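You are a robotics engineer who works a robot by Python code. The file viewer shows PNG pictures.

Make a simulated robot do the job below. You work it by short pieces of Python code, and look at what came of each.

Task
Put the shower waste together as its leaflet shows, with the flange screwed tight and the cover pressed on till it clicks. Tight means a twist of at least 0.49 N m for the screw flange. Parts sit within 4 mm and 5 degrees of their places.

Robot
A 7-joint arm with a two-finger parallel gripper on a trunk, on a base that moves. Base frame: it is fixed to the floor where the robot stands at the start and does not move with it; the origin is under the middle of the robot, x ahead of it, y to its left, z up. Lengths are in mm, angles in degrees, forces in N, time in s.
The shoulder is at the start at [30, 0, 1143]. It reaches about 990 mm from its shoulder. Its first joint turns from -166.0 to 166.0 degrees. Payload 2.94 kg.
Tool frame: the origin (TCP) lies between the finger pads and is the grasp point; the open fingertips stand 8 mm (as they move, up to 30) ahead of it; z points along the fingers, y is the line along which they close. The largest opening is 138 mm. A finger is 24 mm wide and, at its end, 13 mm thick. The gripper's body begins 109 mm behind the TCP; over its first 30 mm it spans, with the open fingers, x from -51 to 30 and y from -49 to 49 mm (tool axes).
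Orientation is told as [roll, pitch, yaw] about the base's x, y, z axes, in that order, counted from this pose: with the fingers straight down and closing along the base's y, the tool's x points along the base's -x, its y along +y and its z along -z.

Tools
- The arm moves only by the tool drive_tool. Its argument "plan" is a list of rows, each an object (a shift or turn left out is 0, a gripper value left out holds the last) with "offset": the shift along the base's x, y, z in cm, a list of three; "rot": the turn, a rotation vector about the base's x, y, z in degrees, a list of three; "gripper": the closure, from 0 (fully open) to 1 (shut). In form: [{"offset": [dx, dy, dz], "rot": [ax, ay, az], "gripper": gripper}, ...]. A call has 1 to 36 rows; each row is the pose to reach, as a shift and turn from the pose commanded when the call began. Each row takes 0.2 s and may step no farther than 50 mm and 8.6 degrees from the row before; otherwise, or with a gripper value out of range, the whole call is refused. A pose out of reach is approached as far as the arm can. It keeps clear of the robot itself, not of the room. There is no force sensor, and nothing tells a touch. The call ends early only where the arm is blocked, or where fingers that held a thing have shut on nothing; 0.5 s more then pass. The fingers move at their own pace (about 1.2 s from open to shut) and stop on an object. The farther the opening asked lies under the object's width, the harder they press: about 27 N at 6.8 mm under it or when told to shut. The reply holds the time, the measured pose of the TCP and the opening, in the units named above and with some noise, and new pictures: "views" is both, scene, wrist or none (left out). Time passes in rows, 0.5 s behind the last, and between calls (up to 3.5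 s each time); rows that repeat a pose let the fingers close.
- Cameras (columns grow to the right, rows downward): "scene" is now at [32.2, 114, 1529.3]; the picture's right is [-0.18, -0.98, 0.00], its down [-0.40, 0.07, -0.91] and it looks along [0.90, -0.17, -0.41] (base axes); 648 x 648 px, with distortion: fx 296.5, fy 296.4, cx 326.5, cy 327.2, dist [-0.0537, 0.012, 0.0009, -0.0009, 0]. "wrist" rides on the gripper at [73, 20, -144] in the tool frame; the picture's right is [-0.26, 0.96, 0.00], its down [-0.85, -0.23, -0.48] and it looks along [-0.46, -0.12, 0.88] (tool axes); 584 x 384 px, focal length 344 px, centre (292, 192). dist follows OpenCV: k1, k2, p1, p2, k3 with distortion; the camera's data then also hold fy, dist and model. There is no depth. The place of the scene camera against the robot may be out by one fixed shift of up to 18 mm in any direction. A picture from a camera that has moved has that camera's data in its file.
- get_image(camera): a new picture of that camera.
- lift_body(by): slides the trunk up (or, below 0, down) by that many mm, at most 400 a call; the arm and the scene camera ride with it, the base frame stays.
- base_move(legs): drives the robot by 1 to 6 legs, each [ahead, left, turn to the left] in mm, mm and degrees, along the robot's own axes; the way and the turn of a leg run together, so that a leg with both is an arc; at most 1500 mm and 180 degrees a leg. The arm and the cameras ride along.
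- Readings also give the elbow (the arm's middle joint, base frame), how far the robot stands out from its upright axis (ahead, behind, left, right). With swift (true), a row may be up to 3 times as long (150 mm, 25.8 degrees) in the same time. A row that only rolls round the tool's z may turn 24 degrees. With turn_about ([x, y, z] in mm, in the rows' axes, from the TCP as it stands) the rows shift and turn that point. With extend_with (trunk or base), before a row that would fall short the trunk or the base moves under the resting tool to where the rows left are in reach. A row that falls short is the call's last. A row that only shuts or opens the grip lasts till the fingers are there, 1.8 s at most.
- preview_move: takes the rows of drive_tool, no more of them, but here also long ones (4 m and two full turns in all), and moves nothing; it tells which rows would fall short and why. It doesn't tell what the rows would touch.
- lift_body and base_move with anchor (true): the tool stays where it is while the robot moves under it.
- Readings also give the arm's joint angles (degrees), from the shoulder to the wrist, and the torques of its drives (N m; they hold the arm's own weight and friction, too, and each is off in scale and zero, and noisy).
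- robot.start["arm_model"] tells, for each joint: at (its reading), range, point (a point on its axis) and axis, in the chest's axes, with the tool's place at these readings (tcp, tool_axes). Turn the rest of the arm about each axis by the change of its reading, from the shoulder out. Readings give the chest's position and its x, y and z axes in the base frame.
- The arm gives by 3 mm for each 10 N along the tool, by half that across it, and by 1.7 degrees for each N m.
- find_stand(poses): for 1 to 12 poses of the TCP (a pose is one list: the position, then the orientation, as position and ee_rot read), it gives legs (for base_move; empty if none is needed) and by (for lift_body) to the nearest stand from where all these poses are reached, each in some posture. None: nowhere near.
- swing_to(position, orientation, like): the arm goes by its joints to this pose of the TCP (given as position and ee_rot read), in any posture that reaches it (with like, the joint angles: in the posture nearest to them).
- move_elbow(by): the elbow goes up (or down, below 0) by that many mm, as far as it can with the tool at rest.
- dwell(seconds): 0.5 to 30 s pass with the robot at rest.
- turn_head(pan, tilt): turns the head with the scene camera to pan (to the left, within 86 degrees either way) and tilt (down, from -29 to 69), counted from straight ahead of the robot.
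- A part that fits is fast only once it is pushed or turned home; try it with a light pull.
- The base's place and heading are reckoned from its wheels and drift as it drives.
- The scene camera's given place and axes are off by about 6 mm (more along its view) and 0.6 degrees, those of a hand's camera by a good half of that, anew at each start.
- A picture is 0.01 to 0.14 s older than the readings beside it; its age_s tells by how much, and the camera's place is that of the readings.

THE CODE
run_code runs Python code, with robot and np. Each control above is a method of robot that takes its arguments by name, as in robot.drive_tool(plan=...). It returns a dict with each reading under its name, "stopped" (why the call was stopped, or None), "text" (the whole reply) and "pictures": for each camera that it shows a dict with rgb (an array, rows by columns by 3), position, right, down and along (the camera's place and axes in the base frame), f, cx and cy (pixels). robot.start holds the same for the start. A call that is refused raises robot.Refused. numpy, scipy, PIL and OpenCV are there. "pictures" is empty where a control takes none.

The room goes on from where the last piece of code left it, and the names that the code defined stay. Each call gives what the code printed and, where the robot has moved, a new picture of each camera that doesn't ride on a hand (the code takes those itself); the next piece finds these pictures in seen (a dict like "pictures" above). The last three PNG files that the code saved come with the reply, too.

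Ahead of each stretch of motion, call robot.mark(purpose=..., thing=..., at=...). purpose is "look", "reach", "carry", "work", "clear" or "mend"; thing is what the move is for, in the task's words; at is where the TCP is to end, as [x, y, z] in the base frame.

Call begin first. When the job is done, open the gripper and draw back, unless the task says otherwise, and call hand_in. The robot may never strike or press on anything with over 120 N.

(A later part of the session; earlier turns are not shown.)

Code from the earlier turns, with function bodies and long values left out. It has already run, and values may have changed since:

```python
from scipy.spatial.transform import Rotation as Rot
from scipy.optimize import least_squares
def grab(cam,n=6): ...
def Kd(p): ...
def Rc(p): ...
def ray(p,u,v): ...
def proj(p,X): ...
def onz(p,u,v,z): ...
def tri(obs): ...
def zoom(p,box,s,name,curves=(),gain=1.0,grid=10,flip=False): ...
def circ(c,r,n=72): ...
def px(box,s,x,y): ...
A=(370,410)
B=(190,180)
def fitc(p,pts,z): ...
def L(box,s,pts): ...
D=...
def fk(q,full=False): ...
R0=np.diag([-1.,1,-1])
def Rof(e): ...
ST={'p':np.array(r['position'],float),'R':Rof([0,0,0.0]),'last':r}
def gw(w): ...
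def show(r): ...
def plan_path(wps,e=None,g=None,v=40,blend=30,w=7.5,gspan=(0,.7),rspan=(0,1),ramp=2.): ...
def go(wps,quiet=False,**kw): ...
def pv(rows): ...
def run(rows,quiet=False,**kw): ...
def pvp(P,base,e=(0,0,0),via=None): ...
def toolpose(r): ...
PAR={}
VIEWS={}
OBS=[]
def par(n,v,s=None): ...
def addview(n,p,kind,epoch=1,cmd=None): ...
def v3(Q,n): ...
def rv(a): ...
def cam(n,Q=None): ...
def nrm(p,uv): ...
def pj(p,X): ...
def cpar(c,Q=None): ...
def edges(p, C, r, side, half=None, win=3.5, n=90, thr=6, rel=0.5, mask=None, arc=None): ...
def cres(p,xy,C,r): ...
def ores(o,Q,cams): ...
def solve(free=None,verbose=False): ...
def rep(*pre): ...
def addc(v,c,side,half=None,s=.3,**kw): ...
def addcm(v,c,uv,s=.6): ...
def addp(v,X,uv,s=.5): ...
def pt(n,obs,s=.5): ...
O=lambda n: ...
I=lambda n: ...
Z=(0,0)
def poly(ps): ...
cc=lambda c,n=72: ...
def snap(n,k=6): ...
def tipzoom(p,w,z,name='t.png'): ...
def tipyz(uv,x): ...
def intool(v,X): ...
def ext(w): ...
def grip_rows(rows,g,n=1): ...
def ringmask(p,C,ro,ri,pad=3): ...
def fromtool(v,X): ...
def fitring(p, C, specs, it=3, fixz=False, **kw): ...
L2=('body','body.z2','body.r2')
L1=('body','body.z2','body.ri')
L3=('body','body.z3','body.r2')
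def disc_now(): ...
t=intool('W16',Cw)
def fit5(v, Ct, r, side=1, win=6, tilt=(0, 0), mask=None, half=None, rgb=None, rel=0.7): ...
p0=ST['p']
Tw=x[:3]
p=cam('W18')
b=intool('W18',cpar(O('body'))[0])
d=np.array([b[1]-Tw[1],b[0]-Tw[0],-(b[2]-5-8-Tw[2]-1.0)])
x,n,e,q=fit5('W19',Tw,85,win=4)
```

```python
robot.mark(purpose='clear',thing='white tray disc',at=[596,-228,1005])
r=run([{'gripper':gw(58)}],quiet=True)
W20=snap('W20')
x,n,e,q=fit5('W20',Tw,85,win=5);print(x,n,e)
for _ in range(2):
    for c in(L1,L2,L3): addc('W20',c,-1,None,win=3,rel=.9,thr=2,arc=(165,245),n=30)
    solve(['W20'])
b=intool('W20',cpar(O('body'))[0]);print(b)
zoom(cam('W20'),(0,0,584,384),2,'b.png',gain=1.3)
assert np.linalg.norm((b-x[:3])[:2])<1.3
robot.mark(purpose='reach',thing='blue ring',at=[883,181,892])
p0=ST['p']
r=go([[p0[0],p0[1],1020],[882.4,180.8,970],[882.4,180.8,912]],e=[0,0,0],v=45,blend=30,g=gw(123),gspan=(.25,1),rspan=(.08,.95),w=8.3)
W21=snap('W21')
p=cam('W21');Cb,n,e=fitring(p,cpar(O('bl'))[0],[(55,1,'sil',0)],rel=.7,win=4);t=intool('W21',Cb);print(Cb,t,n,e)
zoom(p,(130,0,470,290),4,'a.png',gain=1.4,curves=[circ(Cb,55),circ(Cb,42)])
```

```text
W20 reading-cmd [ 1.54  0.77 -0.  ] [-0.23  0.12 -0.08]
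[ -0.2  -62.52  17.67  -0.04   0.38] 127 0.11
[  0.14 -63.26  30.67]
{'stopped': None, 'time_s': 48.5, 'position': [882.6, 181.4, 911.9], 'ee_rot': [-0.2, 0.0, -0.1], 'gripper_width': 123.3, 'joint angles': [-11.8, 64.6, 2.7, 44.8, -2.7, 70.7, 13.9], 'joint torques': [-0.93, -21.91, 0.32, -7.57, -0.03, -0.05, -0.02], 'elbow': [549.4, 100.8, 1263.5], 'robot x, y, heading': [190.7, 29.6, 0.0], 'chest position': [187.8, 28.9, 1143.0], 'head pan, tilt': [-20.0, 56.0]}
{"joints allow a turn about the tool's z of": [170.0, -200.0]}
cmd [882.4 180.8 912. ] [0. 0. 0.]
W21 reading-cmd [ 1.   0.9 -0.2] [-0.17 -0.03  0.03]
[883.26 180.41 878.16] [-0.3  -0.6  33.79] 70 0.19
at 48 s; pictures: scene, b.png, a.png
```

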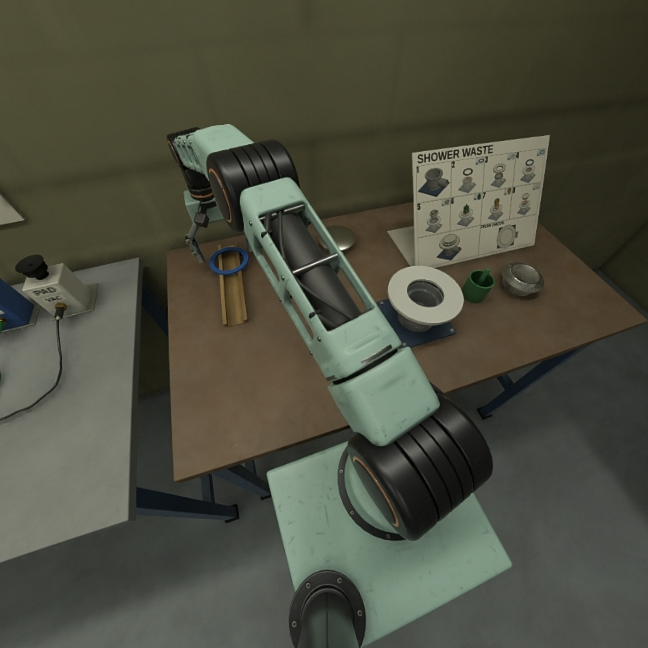

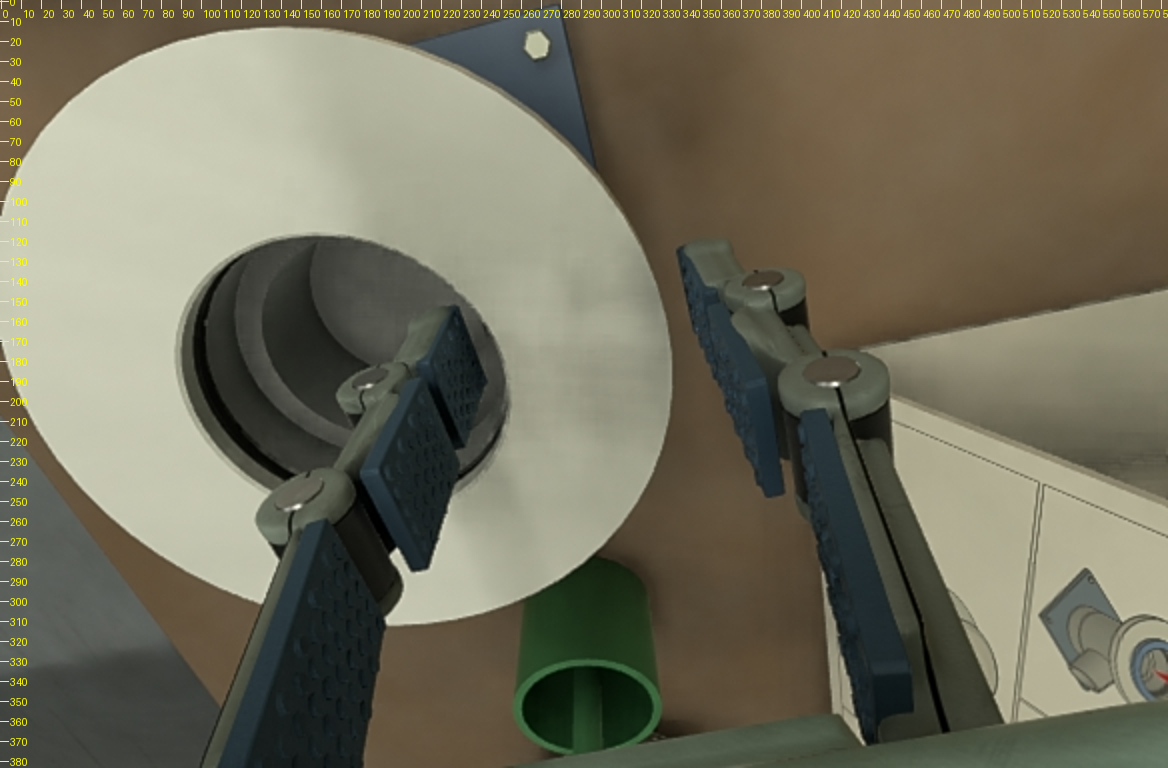

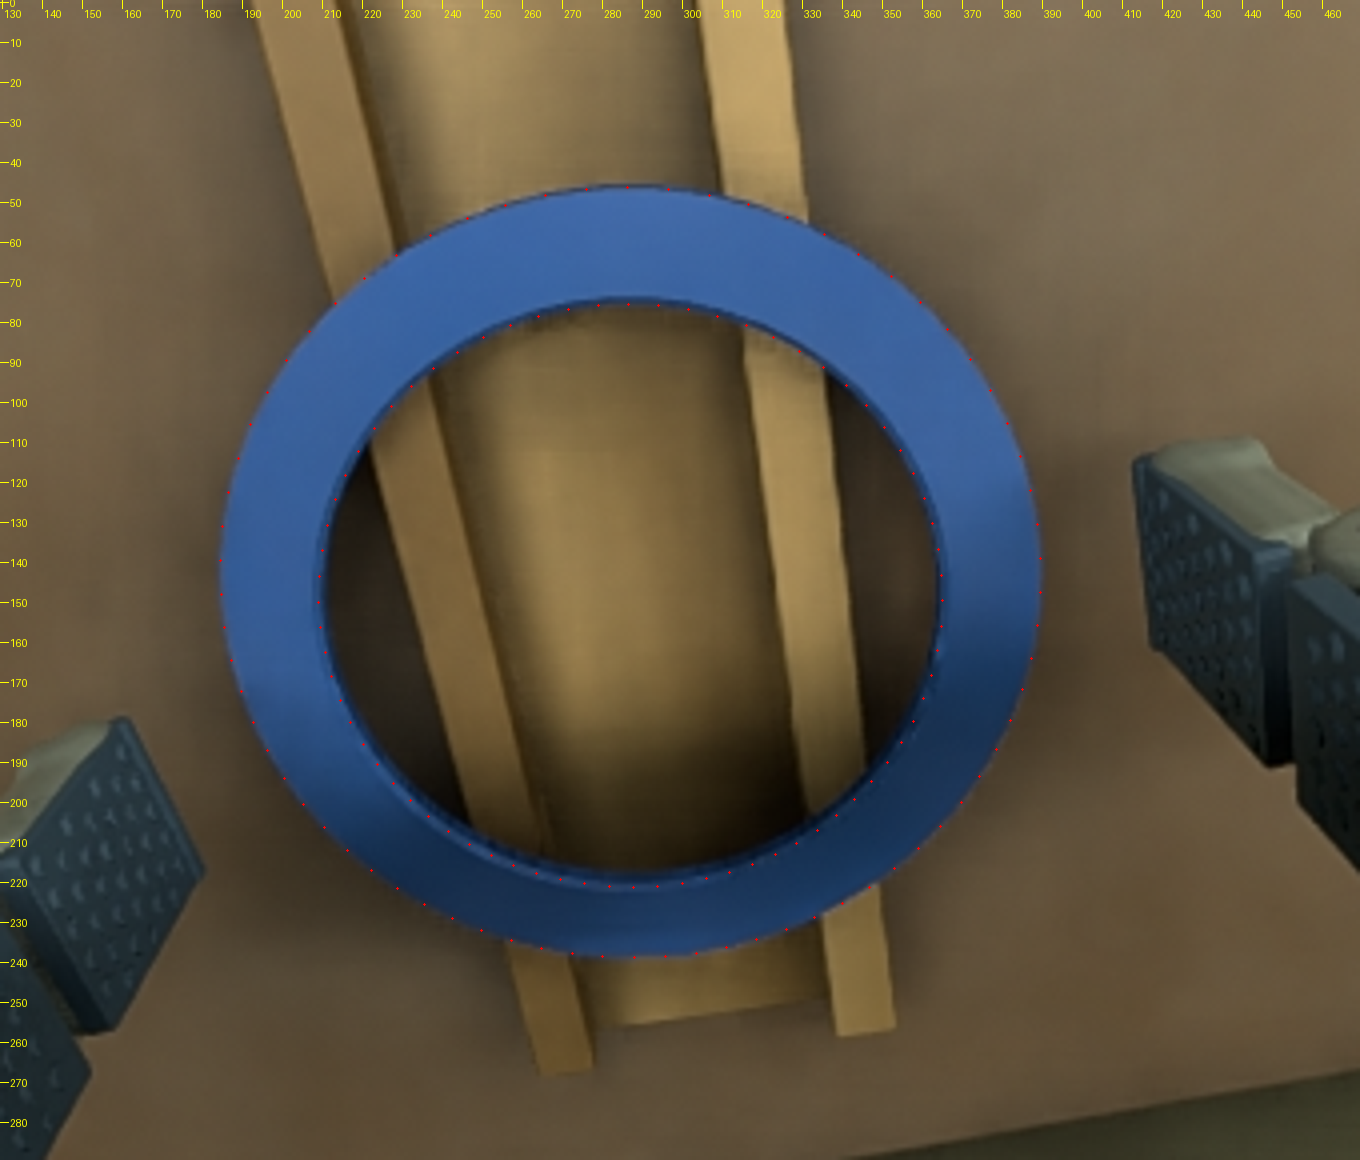

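```python
S5=grab('scene',6);addview('S5',S5,'s')
d=np.array([-t[0],t[1],-(t[2]+6.0-ext(109.3))]);print(d)
r=run(grip_rows(plan_path([ST['p']+d],v=15),gw(100)))
W22=snap('W22')
p=cam('W22');C,n,e=fitring(p,Cb,[(55,1,'sil',0)],rel=.7,win=4);Tb=intool('W22',C);print(C,Tb,n,e)
assert 107<r['gripper_width']<111 and Tb[2]<14 and abs(Tb[0])<2
robot.mark(purpose='carry',thing='blue ring',at=[533,-228,978])
p0=ST['p']
r=go([[p0[0],p0[1],940],[640,-100,1010],[532.3+Tb[0],-228.4,1010],[532.3+Tb[0],-228.4,990]],v=40,blend=40,ramp=2.5)
W23=snap('W23')
x,n,e,q=fit5('W23',Tb,55,win=5,half='sil');print(x,n,e)
zoom(cam('W23'),(100,0,470,310),4,'a.png',gain=1.4,curves=[cc(L1),cc(L2),cc(L3),cc(I('body'))])
```

```text
[  0.3   -0.6  -20.72]
{'stopped': None, 'time_s': 49.9, 'position': [883.5, 180.2, 891.4], 'ee_rot': [-0.2, -0.1, -0.1], 'gripper_width': 109.3, 'joint angles': [-11.8, 66.0, 2.6, 45.2, -2.7, 68.7, 13.9], 'joint torques': [-0.54, -21.98, 0.43, -7.13, 0.0, -0.1, -0.04], 'elbow': [552.9, 99.3, 1257.9], 'robot x, y, heading': [190.7, 29.6, 0.0], 'chest position': [187.8, 28.9, 1143.0], 'head pan, tilt': [-20.0, 56.0]}
{"joints allow a turn about the tool's z of": [170.0, -200.0]}
cmd [882.7  180.2  891.28] [0. 0. 0.]
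W22 reading-cmd [0.1  1.9  1.42] [-0.17 -0.17  0.  ]
[882.78 180.68 878.76] [ 0.2  -0.23 13.37] 70 0.21
{'stopped': None, 'time_s': 53.9, 'position': [532.1, -227.2, 988.8], 'ee_rot': [-0.2, 0.0, -0.1], 'gripper_width': 109.3, 'joint angles': [33.3, 15.8, -6.9, 118.3, 2.5, 45.9, -41.5], 'joint torques': [-0.66, -11.51, -0.03, -5.96, -0.03, -0.09, 0.02], 'elbow': [322.3, -44.0, 1482.1], 'robot x, y, heading': [190.7, 29.7, 0.0], 'chest position': [187.9, 28.9, 1143.0], 'head pan, tilt': [-20.0, 56.0]}
{"joints allow a turn about the tool's z of": [270.0, -140.0]}
cmd [ 532.5 -228.4  990. ] [0. 0. 0.]
W23 reading-cmd [0.9 1.6 0.2] [-0.08 -0.02  0.04]
[-0.06 -0.04 13.57  0.51  0.59] 108 0.09
at 54 s; pictures: scene, a.png
```

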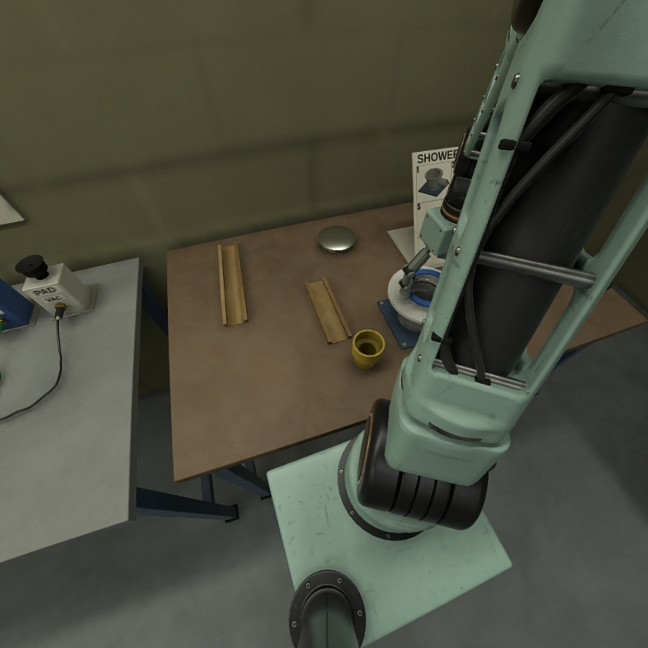

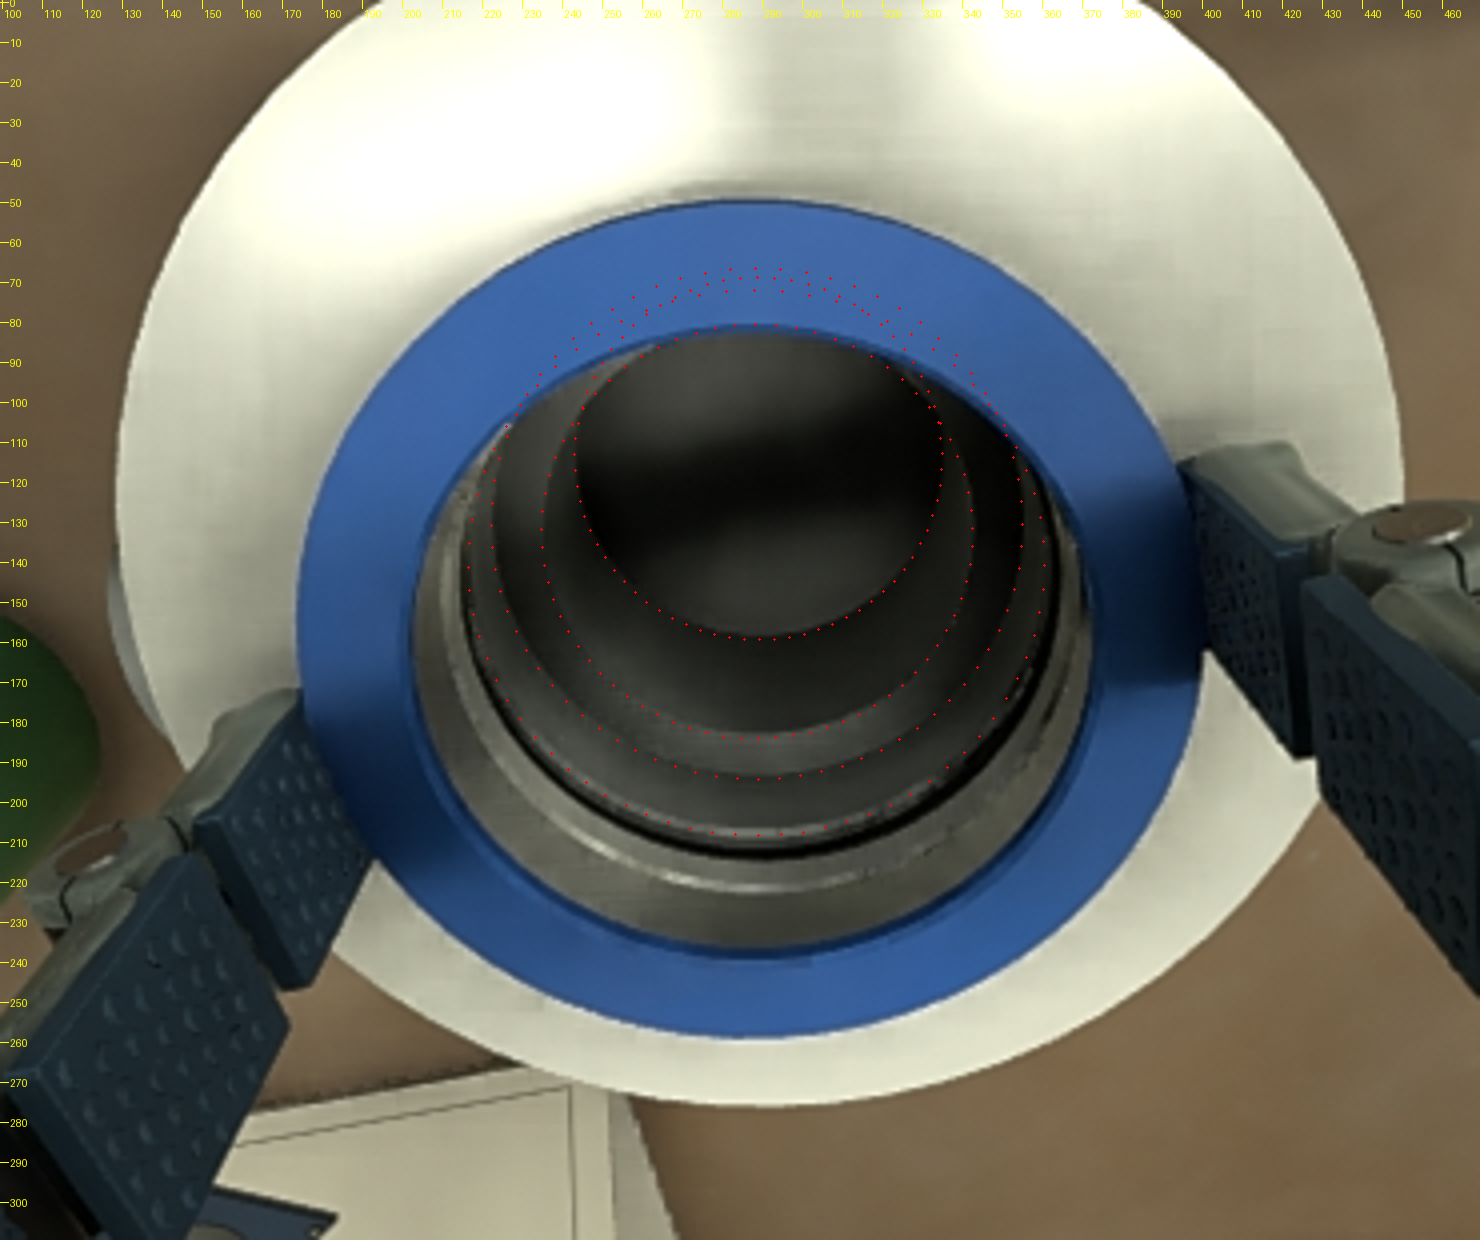

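```python
def bodyfit(v,arc=(-100,70),win=3,mask=None):
    for _ in range(2):
        for c in(L1,L2,L3): addc(v,c,-1,None,win=win,rel=.9,thr=1.5,arc=arc,n=50,mask=mask)
        solve([v+'.'])
    return intool(v,cpar(O('body'))[0])
b=bodyfit('W23');print('body',b)
p=cam('W23');C,n,e=fitring(p,[533.3,-227.7,957.3],[(85,1,None,0)],rel=.7,win=4);tw=intool('W23',C);print('white',C,tw,n,e)
C,n,e=fitring(p,fromtool('W23',Tb),[(55,1,'sil',0)],rel=.7,win=3);Tb=intool('W23',C);print('blue',Tb,n,e)
tg=.7*b+.3*tw
d=np.array([-(tg[0]-Tb[0])-.4,tg[1]-Tb[1],-(tw[2]-20.3)]);print(d)
assert abs(d[0])<2 and abs(d[1])<2 and -15<d[2]<-10
r=go([ST['p']+d],v=8)
W24=snap('W24');b=bodyfit('W24');print('body',b)
p=cam('W24');C,n,e=fitring(p,[533.3,-227.7,957.3],[(85,1,None,0)],rel=.7,win=4);tw=intool('W24',C);print('white',C,tw,n,e)
C,n,e=fitring(p,fromtool('W24',Tb),[(55,1,'sil',0)],rel=.7,win=3);print('blue',intool('W24',C),n,e)
```

```text
body [ 0.69  0.6  46.35]
white [ 534.29 -227.4   956.62] [-0.69  0.69 33.72] 71 0.12
blue [ 0.03 -0.22 13.78] 66 0.21
[ -0.65   0.85 -13.42]
{'stopped': None, 'time_s': 54.6, 'position': [532.0, -226.6, 978.5], 'ee_rot': [-0.1, -0.1, -0.1], 'gripper_width': 109.3, 'joint angles': [33.4, 17.0, -6.7, 119.0, 2.9, 44.0, -41.9], 'joint torques': [-0.72, -10.31, 0.54, -5.22, 0.09, 0.13, 0.06], 'elbow': [330.6, -48.0, 1478.3], 'robot x, y, heading': [190.7, 29.6, 0.0], 'chest position': [187.6, 29.0, 1143.1], 'head pan, tilt': [-20.0, 56.0]}
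{"joints allow a turn about the tool's z of": [270.0, -190.0]}
cmd [ 531.85 -227.55  976.58] [0. 0. 0.]
W24 reading-cmd [0.65 1.75 2.12] [ 0.08 -0.11  0.05]
body [ 0.99  0.   34.25]
white [ 535.3  -227.12  954.25] [-1.42  0.38 24.01] 68 0.11
blue [ 0.01 -0.2  13.71] 67 0.21
at 55 s; pictures: scene
```

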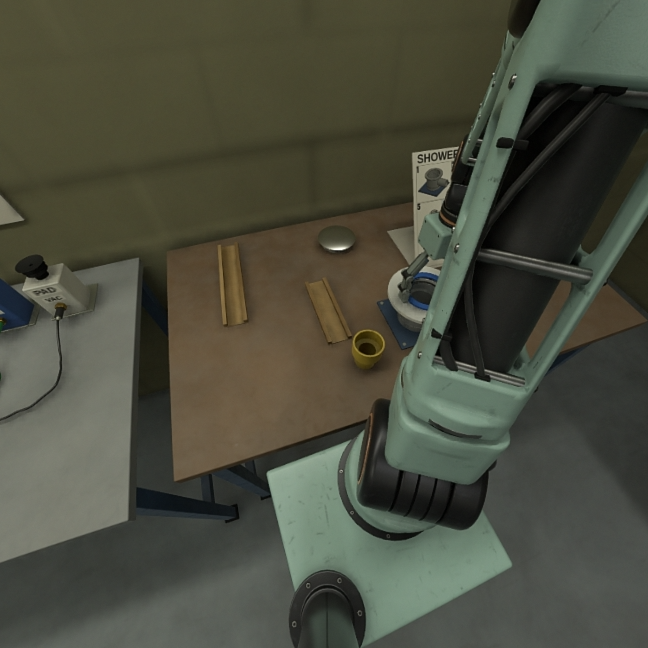

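```python
M23=poly([[(0,560),(190,440),(290,360),(350,340),(390,430),(350,500),(270,660),(220,768),(0,768)],[(785,225),(850,215),(960,255),(1168,340),(1168,768),(930,768),(930,500),(800,335)]])
for v,z in(('W23',33.5),('W24',21.5)):
    x,n,e,q=fit5(v,[-.5,.3,z],85,win=4,mask=M23);print(x,n,e)
zoom(q,(80,0,490,330),3.5,'a.png',gain=1.2,curves=[circ([0,0,0],85),circ([0,0,0],43)])
zoom(cam('W24'),(190,70,390,250),7,'b.png',gain=2.5,curves=[cc(L1),cc(L2),cc(L3),cc(I('body'))])
```

```text
[-0.88  0.67 33.58 -0.11  0.32] 93 0.1
[-1.54  0.33 23.87 -0.15  0.4 ] 94 0.1
at 55 s; pictures: a.png, b.png
```

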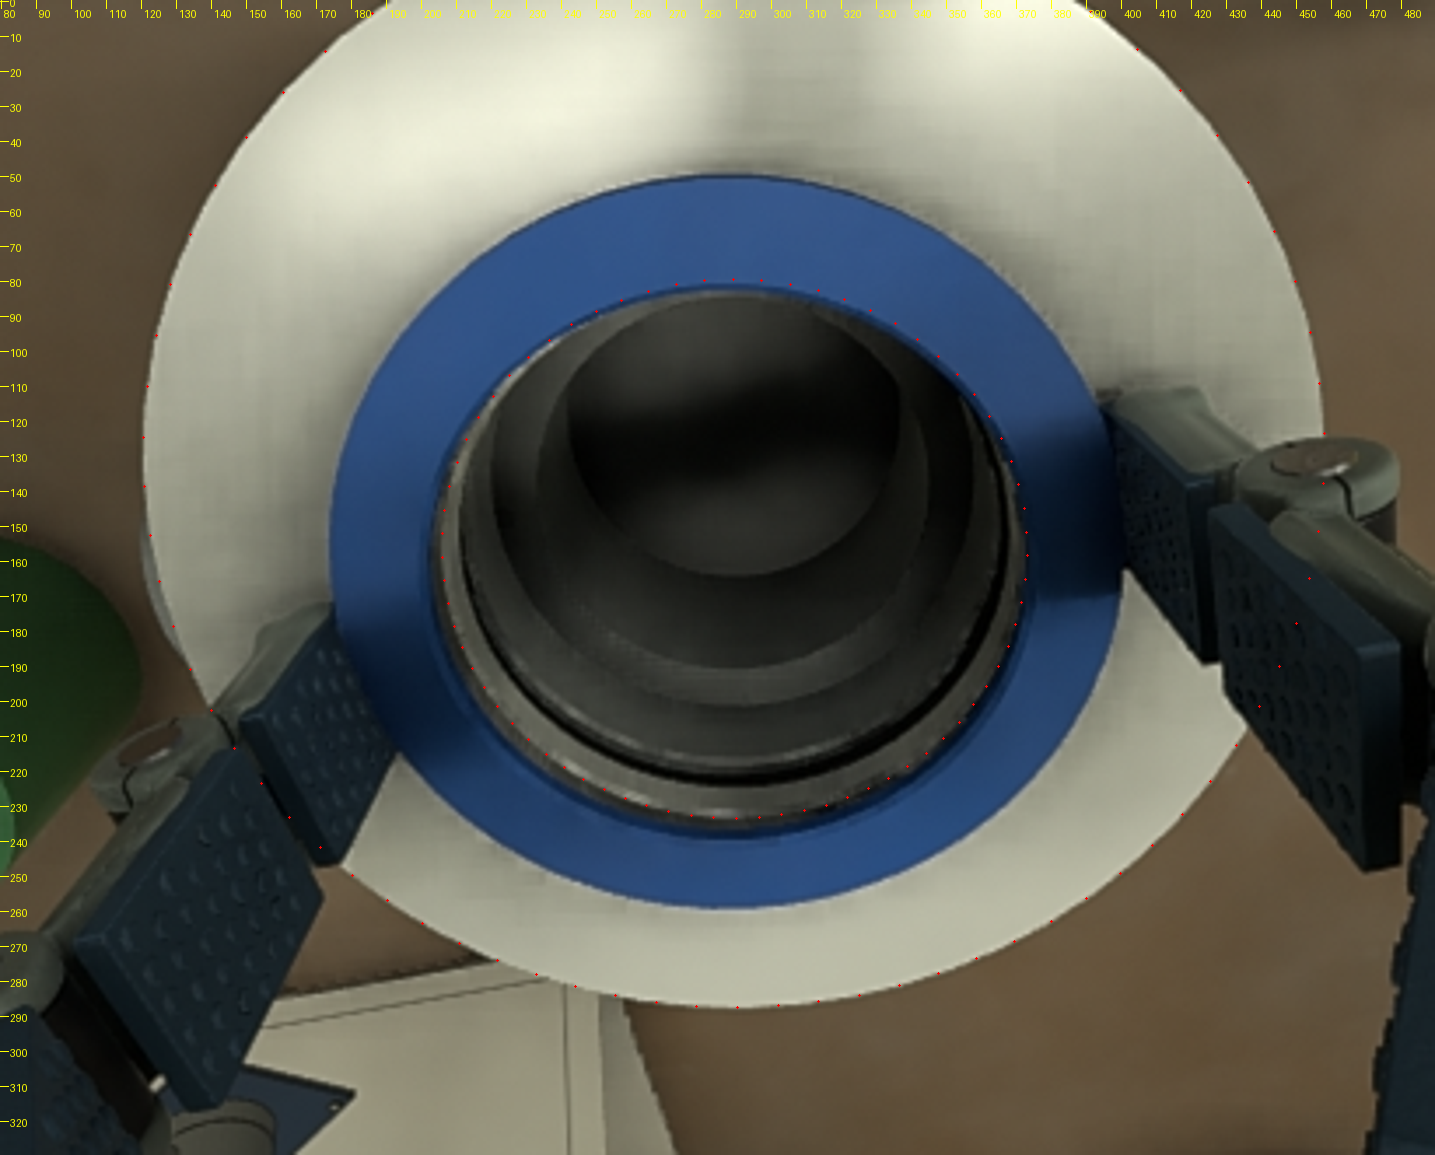

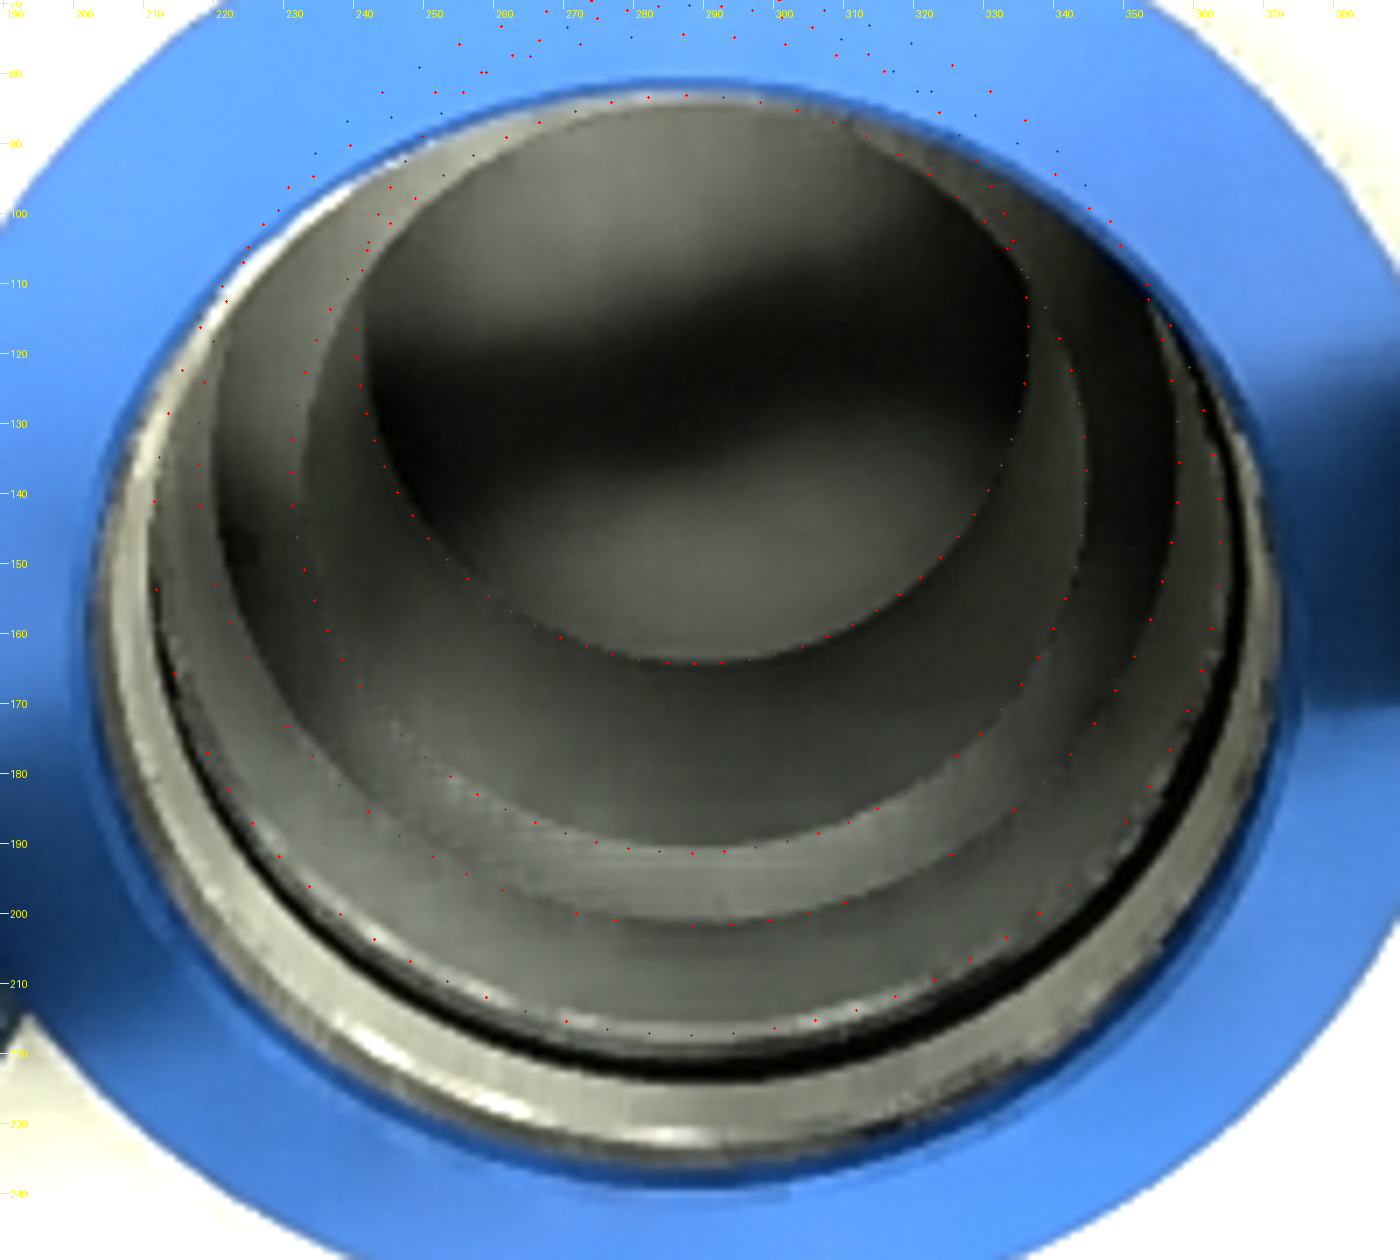

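```python
def bodyfree(v,arc=(-110,80),near=None,mask=None):
    p=cam(v);z=PAR['body.z']
    sp=[(cpar(c)[1],-1,None,cpar(c)[0][2]-z,dict(arc=arc)) for c in(L1,L2,L3)]
    if near: sp.append((PAR['body.r2'],-1,None,PAR['body.z2']-z,dict(arc=near,n=20)))
    C,n,e=fitring(p,cpar(O('body'))[0],sp,win=2,rel=.9,thr=1.5,n=60,mask=mask);return intool(v,C),n,e
for v in('W6','W7','W23','W24'):
    m=None
    if v in('W23','W24'): m=ringmask(cam(v),fromtool(v,Tb),55,41,2)
    print(v,bodyfree(v,near=(110,230) if v in('W7','W24') else None,mask=m))
OBS[:]=[o for o in OBS if o['v']!='W24']
```

```text
W6 (array([ 0.72, -0.37, 40.46]), 180, 0.11)
W7 (array([ 1.63,  0.22, 16.79]), 198, 0.1)
W23 (array([ 0.74,  0.62, 46.3 ]), 178, 0.11)
W24 (array([-0.17,  0.22, 37.07]), 187, 0.11)
at 55 s; pictures: none, as the robot has not moved
```

```python
robot.mark(purpose='clear',thing='blue ring',at=[532,-228,979])
r=run([{'offset':[0,0,.25]},{'offset':[0,0,.25],'gripper':gw(120)}])
W25=snap('W25')
p=cam('W25');C,n,e=fitring(p,[533.8,-227.4,957],[(85,1,None,0)],rel=.7,win=4,mask=M23);tw=intool('W25',C);print('white',tw,n,e)
C,n,e=fitring(p,C+[-1,0,5],[(55,1,'sil',0)],rel=.7,win=5);tb=intool('W25',C);print('blue',tb,n,e)
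print('body',bodyfree('W25',near=(110,230),mask=ringmask(p,C,55,41,2)))
zoom(p,(80,0,490,330),3,'a.png',gain=1.2,curves=[circ(C,55)])
zoom(cam('S5'),(455,250,555,310),14,'b.png',gain=1.5)
for k,z in(('flW',890),('flW',895),('fltopW',900),('fltopW',905)): print(k,fitc(cam('W0'),D[k][1],z))
```

```text
{'stopped': None, 'time_s': 55.2, 'position': [532.4, -226.8, 978.6], 'ee_rot': [-0.1, -0.1, -0.1], 'gripper_width': 120.2, 'joint angles': [33.4, 16.9, -6.7, 119.0, 2.8, 44.2, -41.9], 'joint torques': [-0.71, -11.39, -0.08, -5.77, -0.07, -0.06, 0.04], 'elbow': [332.9, -49.0, 1480.3], 'robot x, y, heading': [190.7, 29.7, 0.0], 'chest position': [187.8, 29.0, 1143.0], 'head pan, tilt': [-20.0, 56.0]}
{"joints allow a turn about the tool's z of": [270.0, -190.0]}
cmd [ 531.85 -227.55  979.08] [0. 0. 0.]
W25 reading-cmd [-0.05  0.85  0.22] [ 0.04 -0.12  0.01]
white [-1.43 -0.54 22.58] 56 0.1
blue [ 0.27  0.77 17.87] 71 0.1
body (array([-0.31, -0.74, 35.81]), 196, 0.11)
flW [ 538.3 -559.3  890.   112.6    1.2]
flW [ 534.  -555.2  895.   111.3    1.2]
fltopW [ 539.  -558.3  900.    77.5    0.1]
fltopW [ 534.6 -554.1  905.    76.6    0. ]
at 55 s; pictures: scene, a.png, b.png
```

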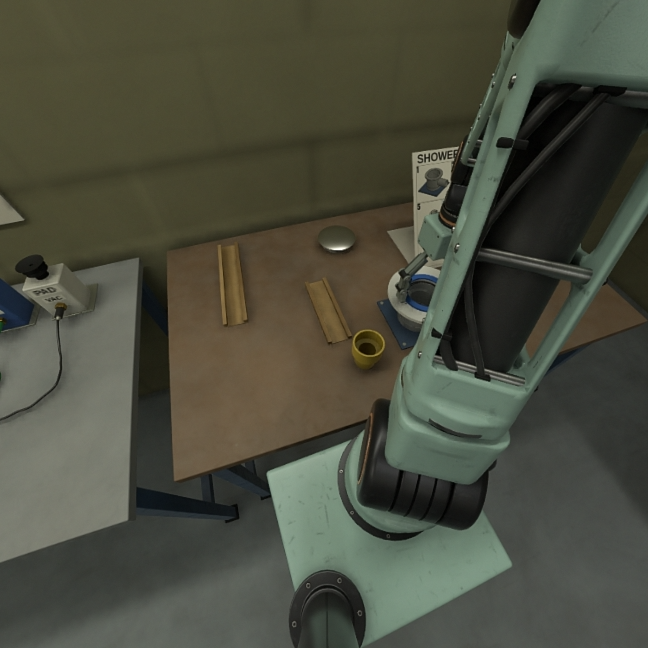

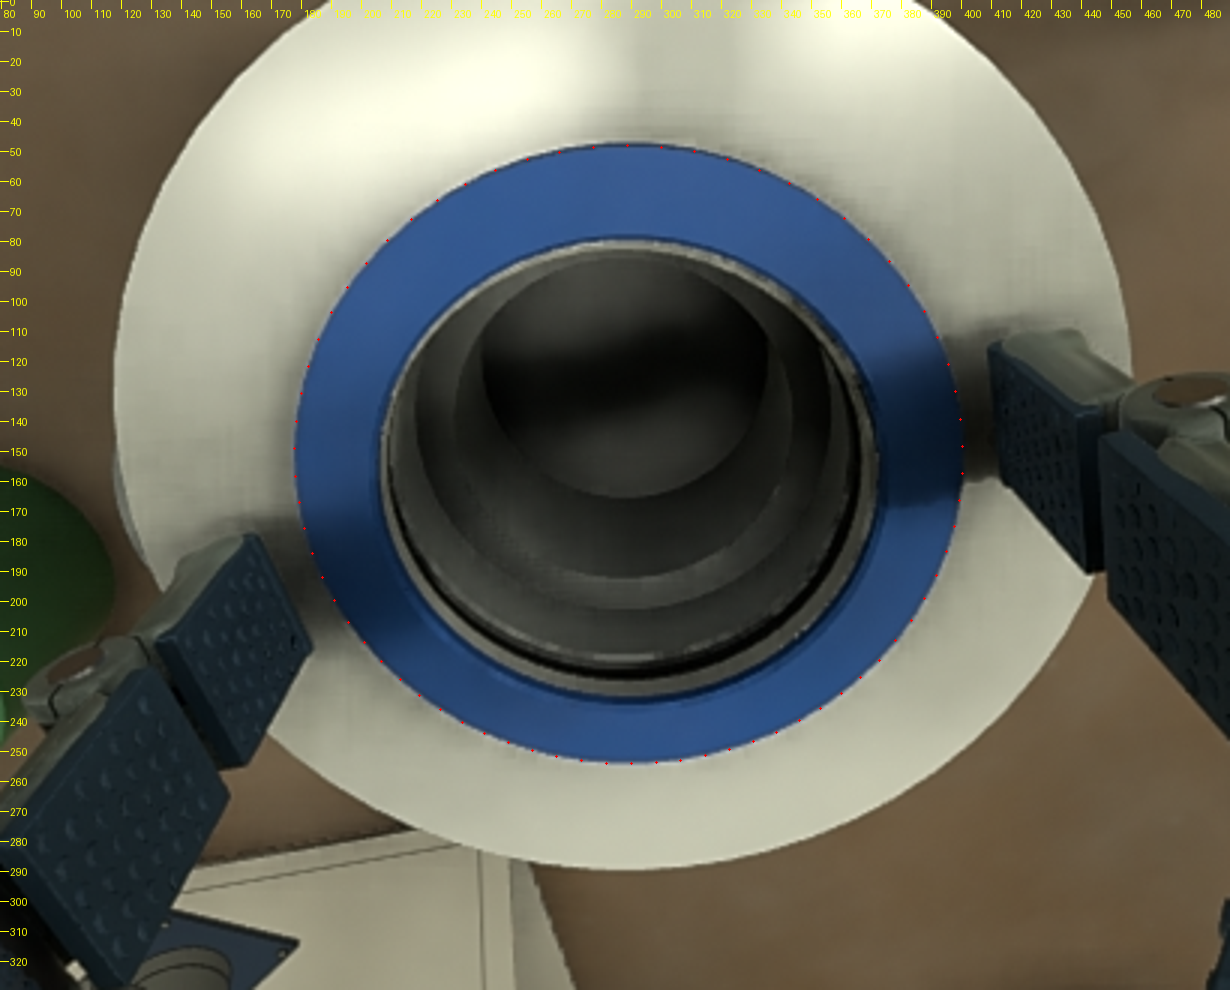

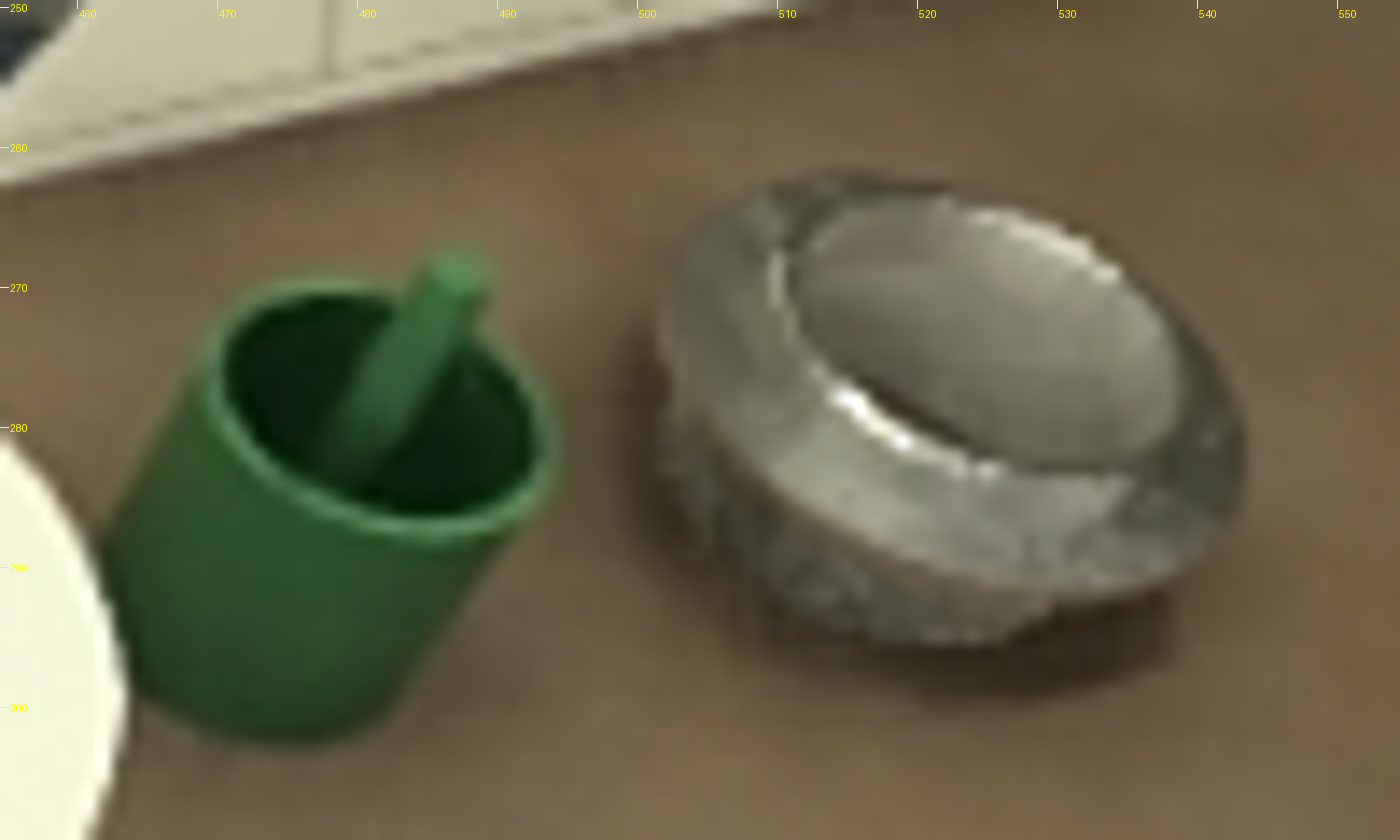

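```python
B5=(455,250)
for k,v in dict(x=535,y=-555,z=895,ro=56,zt=907,rt=38,zb=861,rb=40).items(): par('fl.'+k,v)
FT=('fl','fl.zt','fl.rt');FB=('fl','tab.z','fl.rb');par('tab.z',861.2,.7)
addcm('W0',O('fl'),L((100,250),10,[(815,545),(440,268),(540,752),(175,600),(700,350)]));addcm('W0',FT,D['fltopW'][1])
addcm('S5',O('fl'),L(B5,14,[(662,310),(850,170),(1247,450),(1100,588),(830,510)]));addcm('S5',FT,L(B5,14,[(770,275),(930,194),(1187,390),(1060,478),(860,425)]))
addcm('W0',FB,L((100,250),10,[(500,190),(780,390),(650,230),(380,225)]));addcm('S5',FB,L(B5,14,[(665,470),(950,645),(780,600)]))
addcm('S5',O('gr'),L(B5,14,[(203,375),(320,277),(559,450),(435,541)]))
addcm('W18',O('gr'),L(Z,2,[(517,682),(588,634),(661,682),(560,724)]));addcm('W20',O('gr'),L(Z,2,[(513,707),(587,659),(662,707),(560,749)]));addcm('W14',O('gr'),L(Z,2,[(654,655),(727,601),(799,645),(715,701)]))
addcm('W6',O('gr'),L(Z,2.5,[(50,458),(213,580),(130,648)]))
par('gr.zs',960)
for v,uv in dict(S0=px(A,8,930,197),W0=px(B,7,250,990),S5=px(B5,14,458,270)).items(): addp(v,['gr.x','gr.y','gr.zs'],uv)
GB=('gr','tab.z','gr.rb');par('gr.rb',31)
addcm('W6',GB,L(Z,2.5,[(185,377),(301,480),(270,415)]));addcm('W14',GB,L(Z,2,[(645,555),(700,510),(750,527)]))
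solve();rep('fl','gr','tab','ye','wt','wr')
print(pv(plan_path([[532,-227.5,1020],[535,-520,1020],[535,-555,975]],e=[0,0,90],v=42,blend=40,w=8.3)))
p=cam('S5');print([onz(p,*q,861) for q in [(414.5,271.5),(534,245)]])
print(tri([(cam('S5'),*px((400,125),8,97,222)),(cam('S0'),*px((390,310),8,188,212))]),tri([(cam('S5'),*px((400,125),8,1198,80)),(cam('S0'),*px((390,310),8,1117,152))]))
```

```text
wt0=1.15±0.2  wr0=-0.02±0.1  wt1=1.90±0.2  wr1=-0.23±0.0  wt2=5.98±0.7  wr2=0.00±0.1  ye.x=465.36±1.4  ye.y=-57.05±0.7  ye.z=940.37±1.8  ye.ro=33.10±0.4  ye.ri=30.00±100.0  gr.x=548.88±0.4  gr.y=-414.47±0.6  gr.z=920.53±0.8  gr.ro=31.87±0.2  gr.ri=29.00±100.0  fl.x=535.21±1.6  fl.y=-555.65±1.8  fl.z=894.52±2.0  fl.ro=54.99±0.6  fl.zt=903.70±1.9  fl.rt=38.75±0.6  fl.zb=861.00±100.0  fl.rb=40.24±1.6  tab.z=860.95±0.7  gr.zs=954.61±1.0  gr.rb=31.09±0.6
every row is in reach
[array([ 673.85, -306.26,  861.  ]), array([ 650.65, -726.67,  861.  ])]
(array([ 820.79, -310.71, 1123.47]), [0.1, 0.1]) (array([ 804.34, -733.2 , 1121.85]), [0.5, 0.5])
at 55 s; pictures: scene
```

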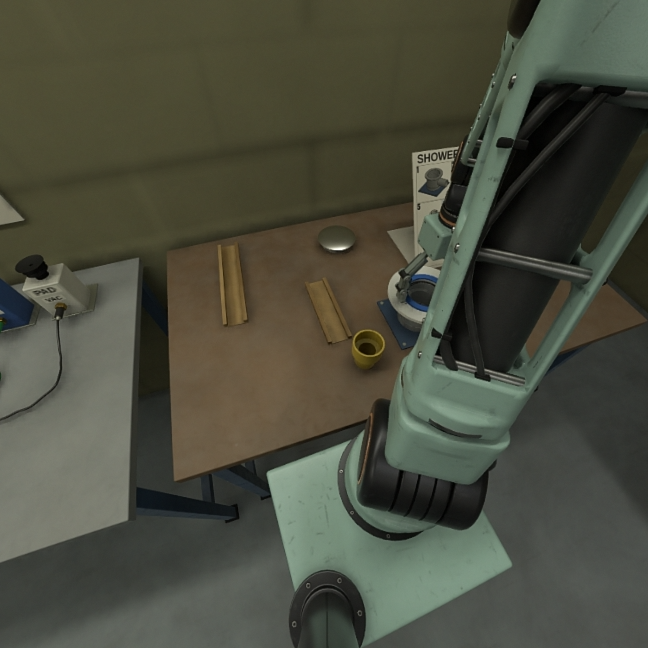

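```python
robot.mark(purpose='reach',thing='screw flange',at=[535,-556,926])
r=go([[532,-227.5,1015],[534.7,-556,1010],[534.7,-556,948]],e=[0,0,90],v=42,blend=50,w=8.3,g=gw(92),gspan=(.2,1),rspan=(.05,.95))
W26=snap('W26')
p=cam('W26')
zoom(p,(0,0,584,384),2,'a.png',gain=1.3,grid=50,curves=[cc(O('gr'))])
zoom(p,(175,25,405,235),6,'b.png',gain=1.5,curves=[cc(O('fl')),cc(FT)])
```

```text
{'stopped': None, 'time_s': 58.7, 'position': [534.0, -554.2, 947.7], 'ee_rot': [-0.1, -0.2, 90.0], 'gripper_width': 92.5, 'joint angles': [64.6, 58.4, 6.9, 51.1, -6.0, 70.9, -149.0], 'joint torques': [-0.7, -21.3, 0.58, -7.17, -0.11, -0.04, 0.03], 'elbow': [359.4, -258.8, 1300.8], 'robot x, y, heading': [190.7, 29.6, 0.0], 'chest position': [187.8, 28.9, 1143.0], 'head pan, tilt': [-20.0, 56.0]}
{"joints allow a turn about the tool's z of": [340.0, -30.0]}
cmd [ 534.7 -556.   948. ] [ 0.  0. 90.]
W26 reading-cmd [-0.4  2.   0.1] [ 0.18 -0.17  0.07]
at 59 s; pictures: scene, a.png, b.png
```

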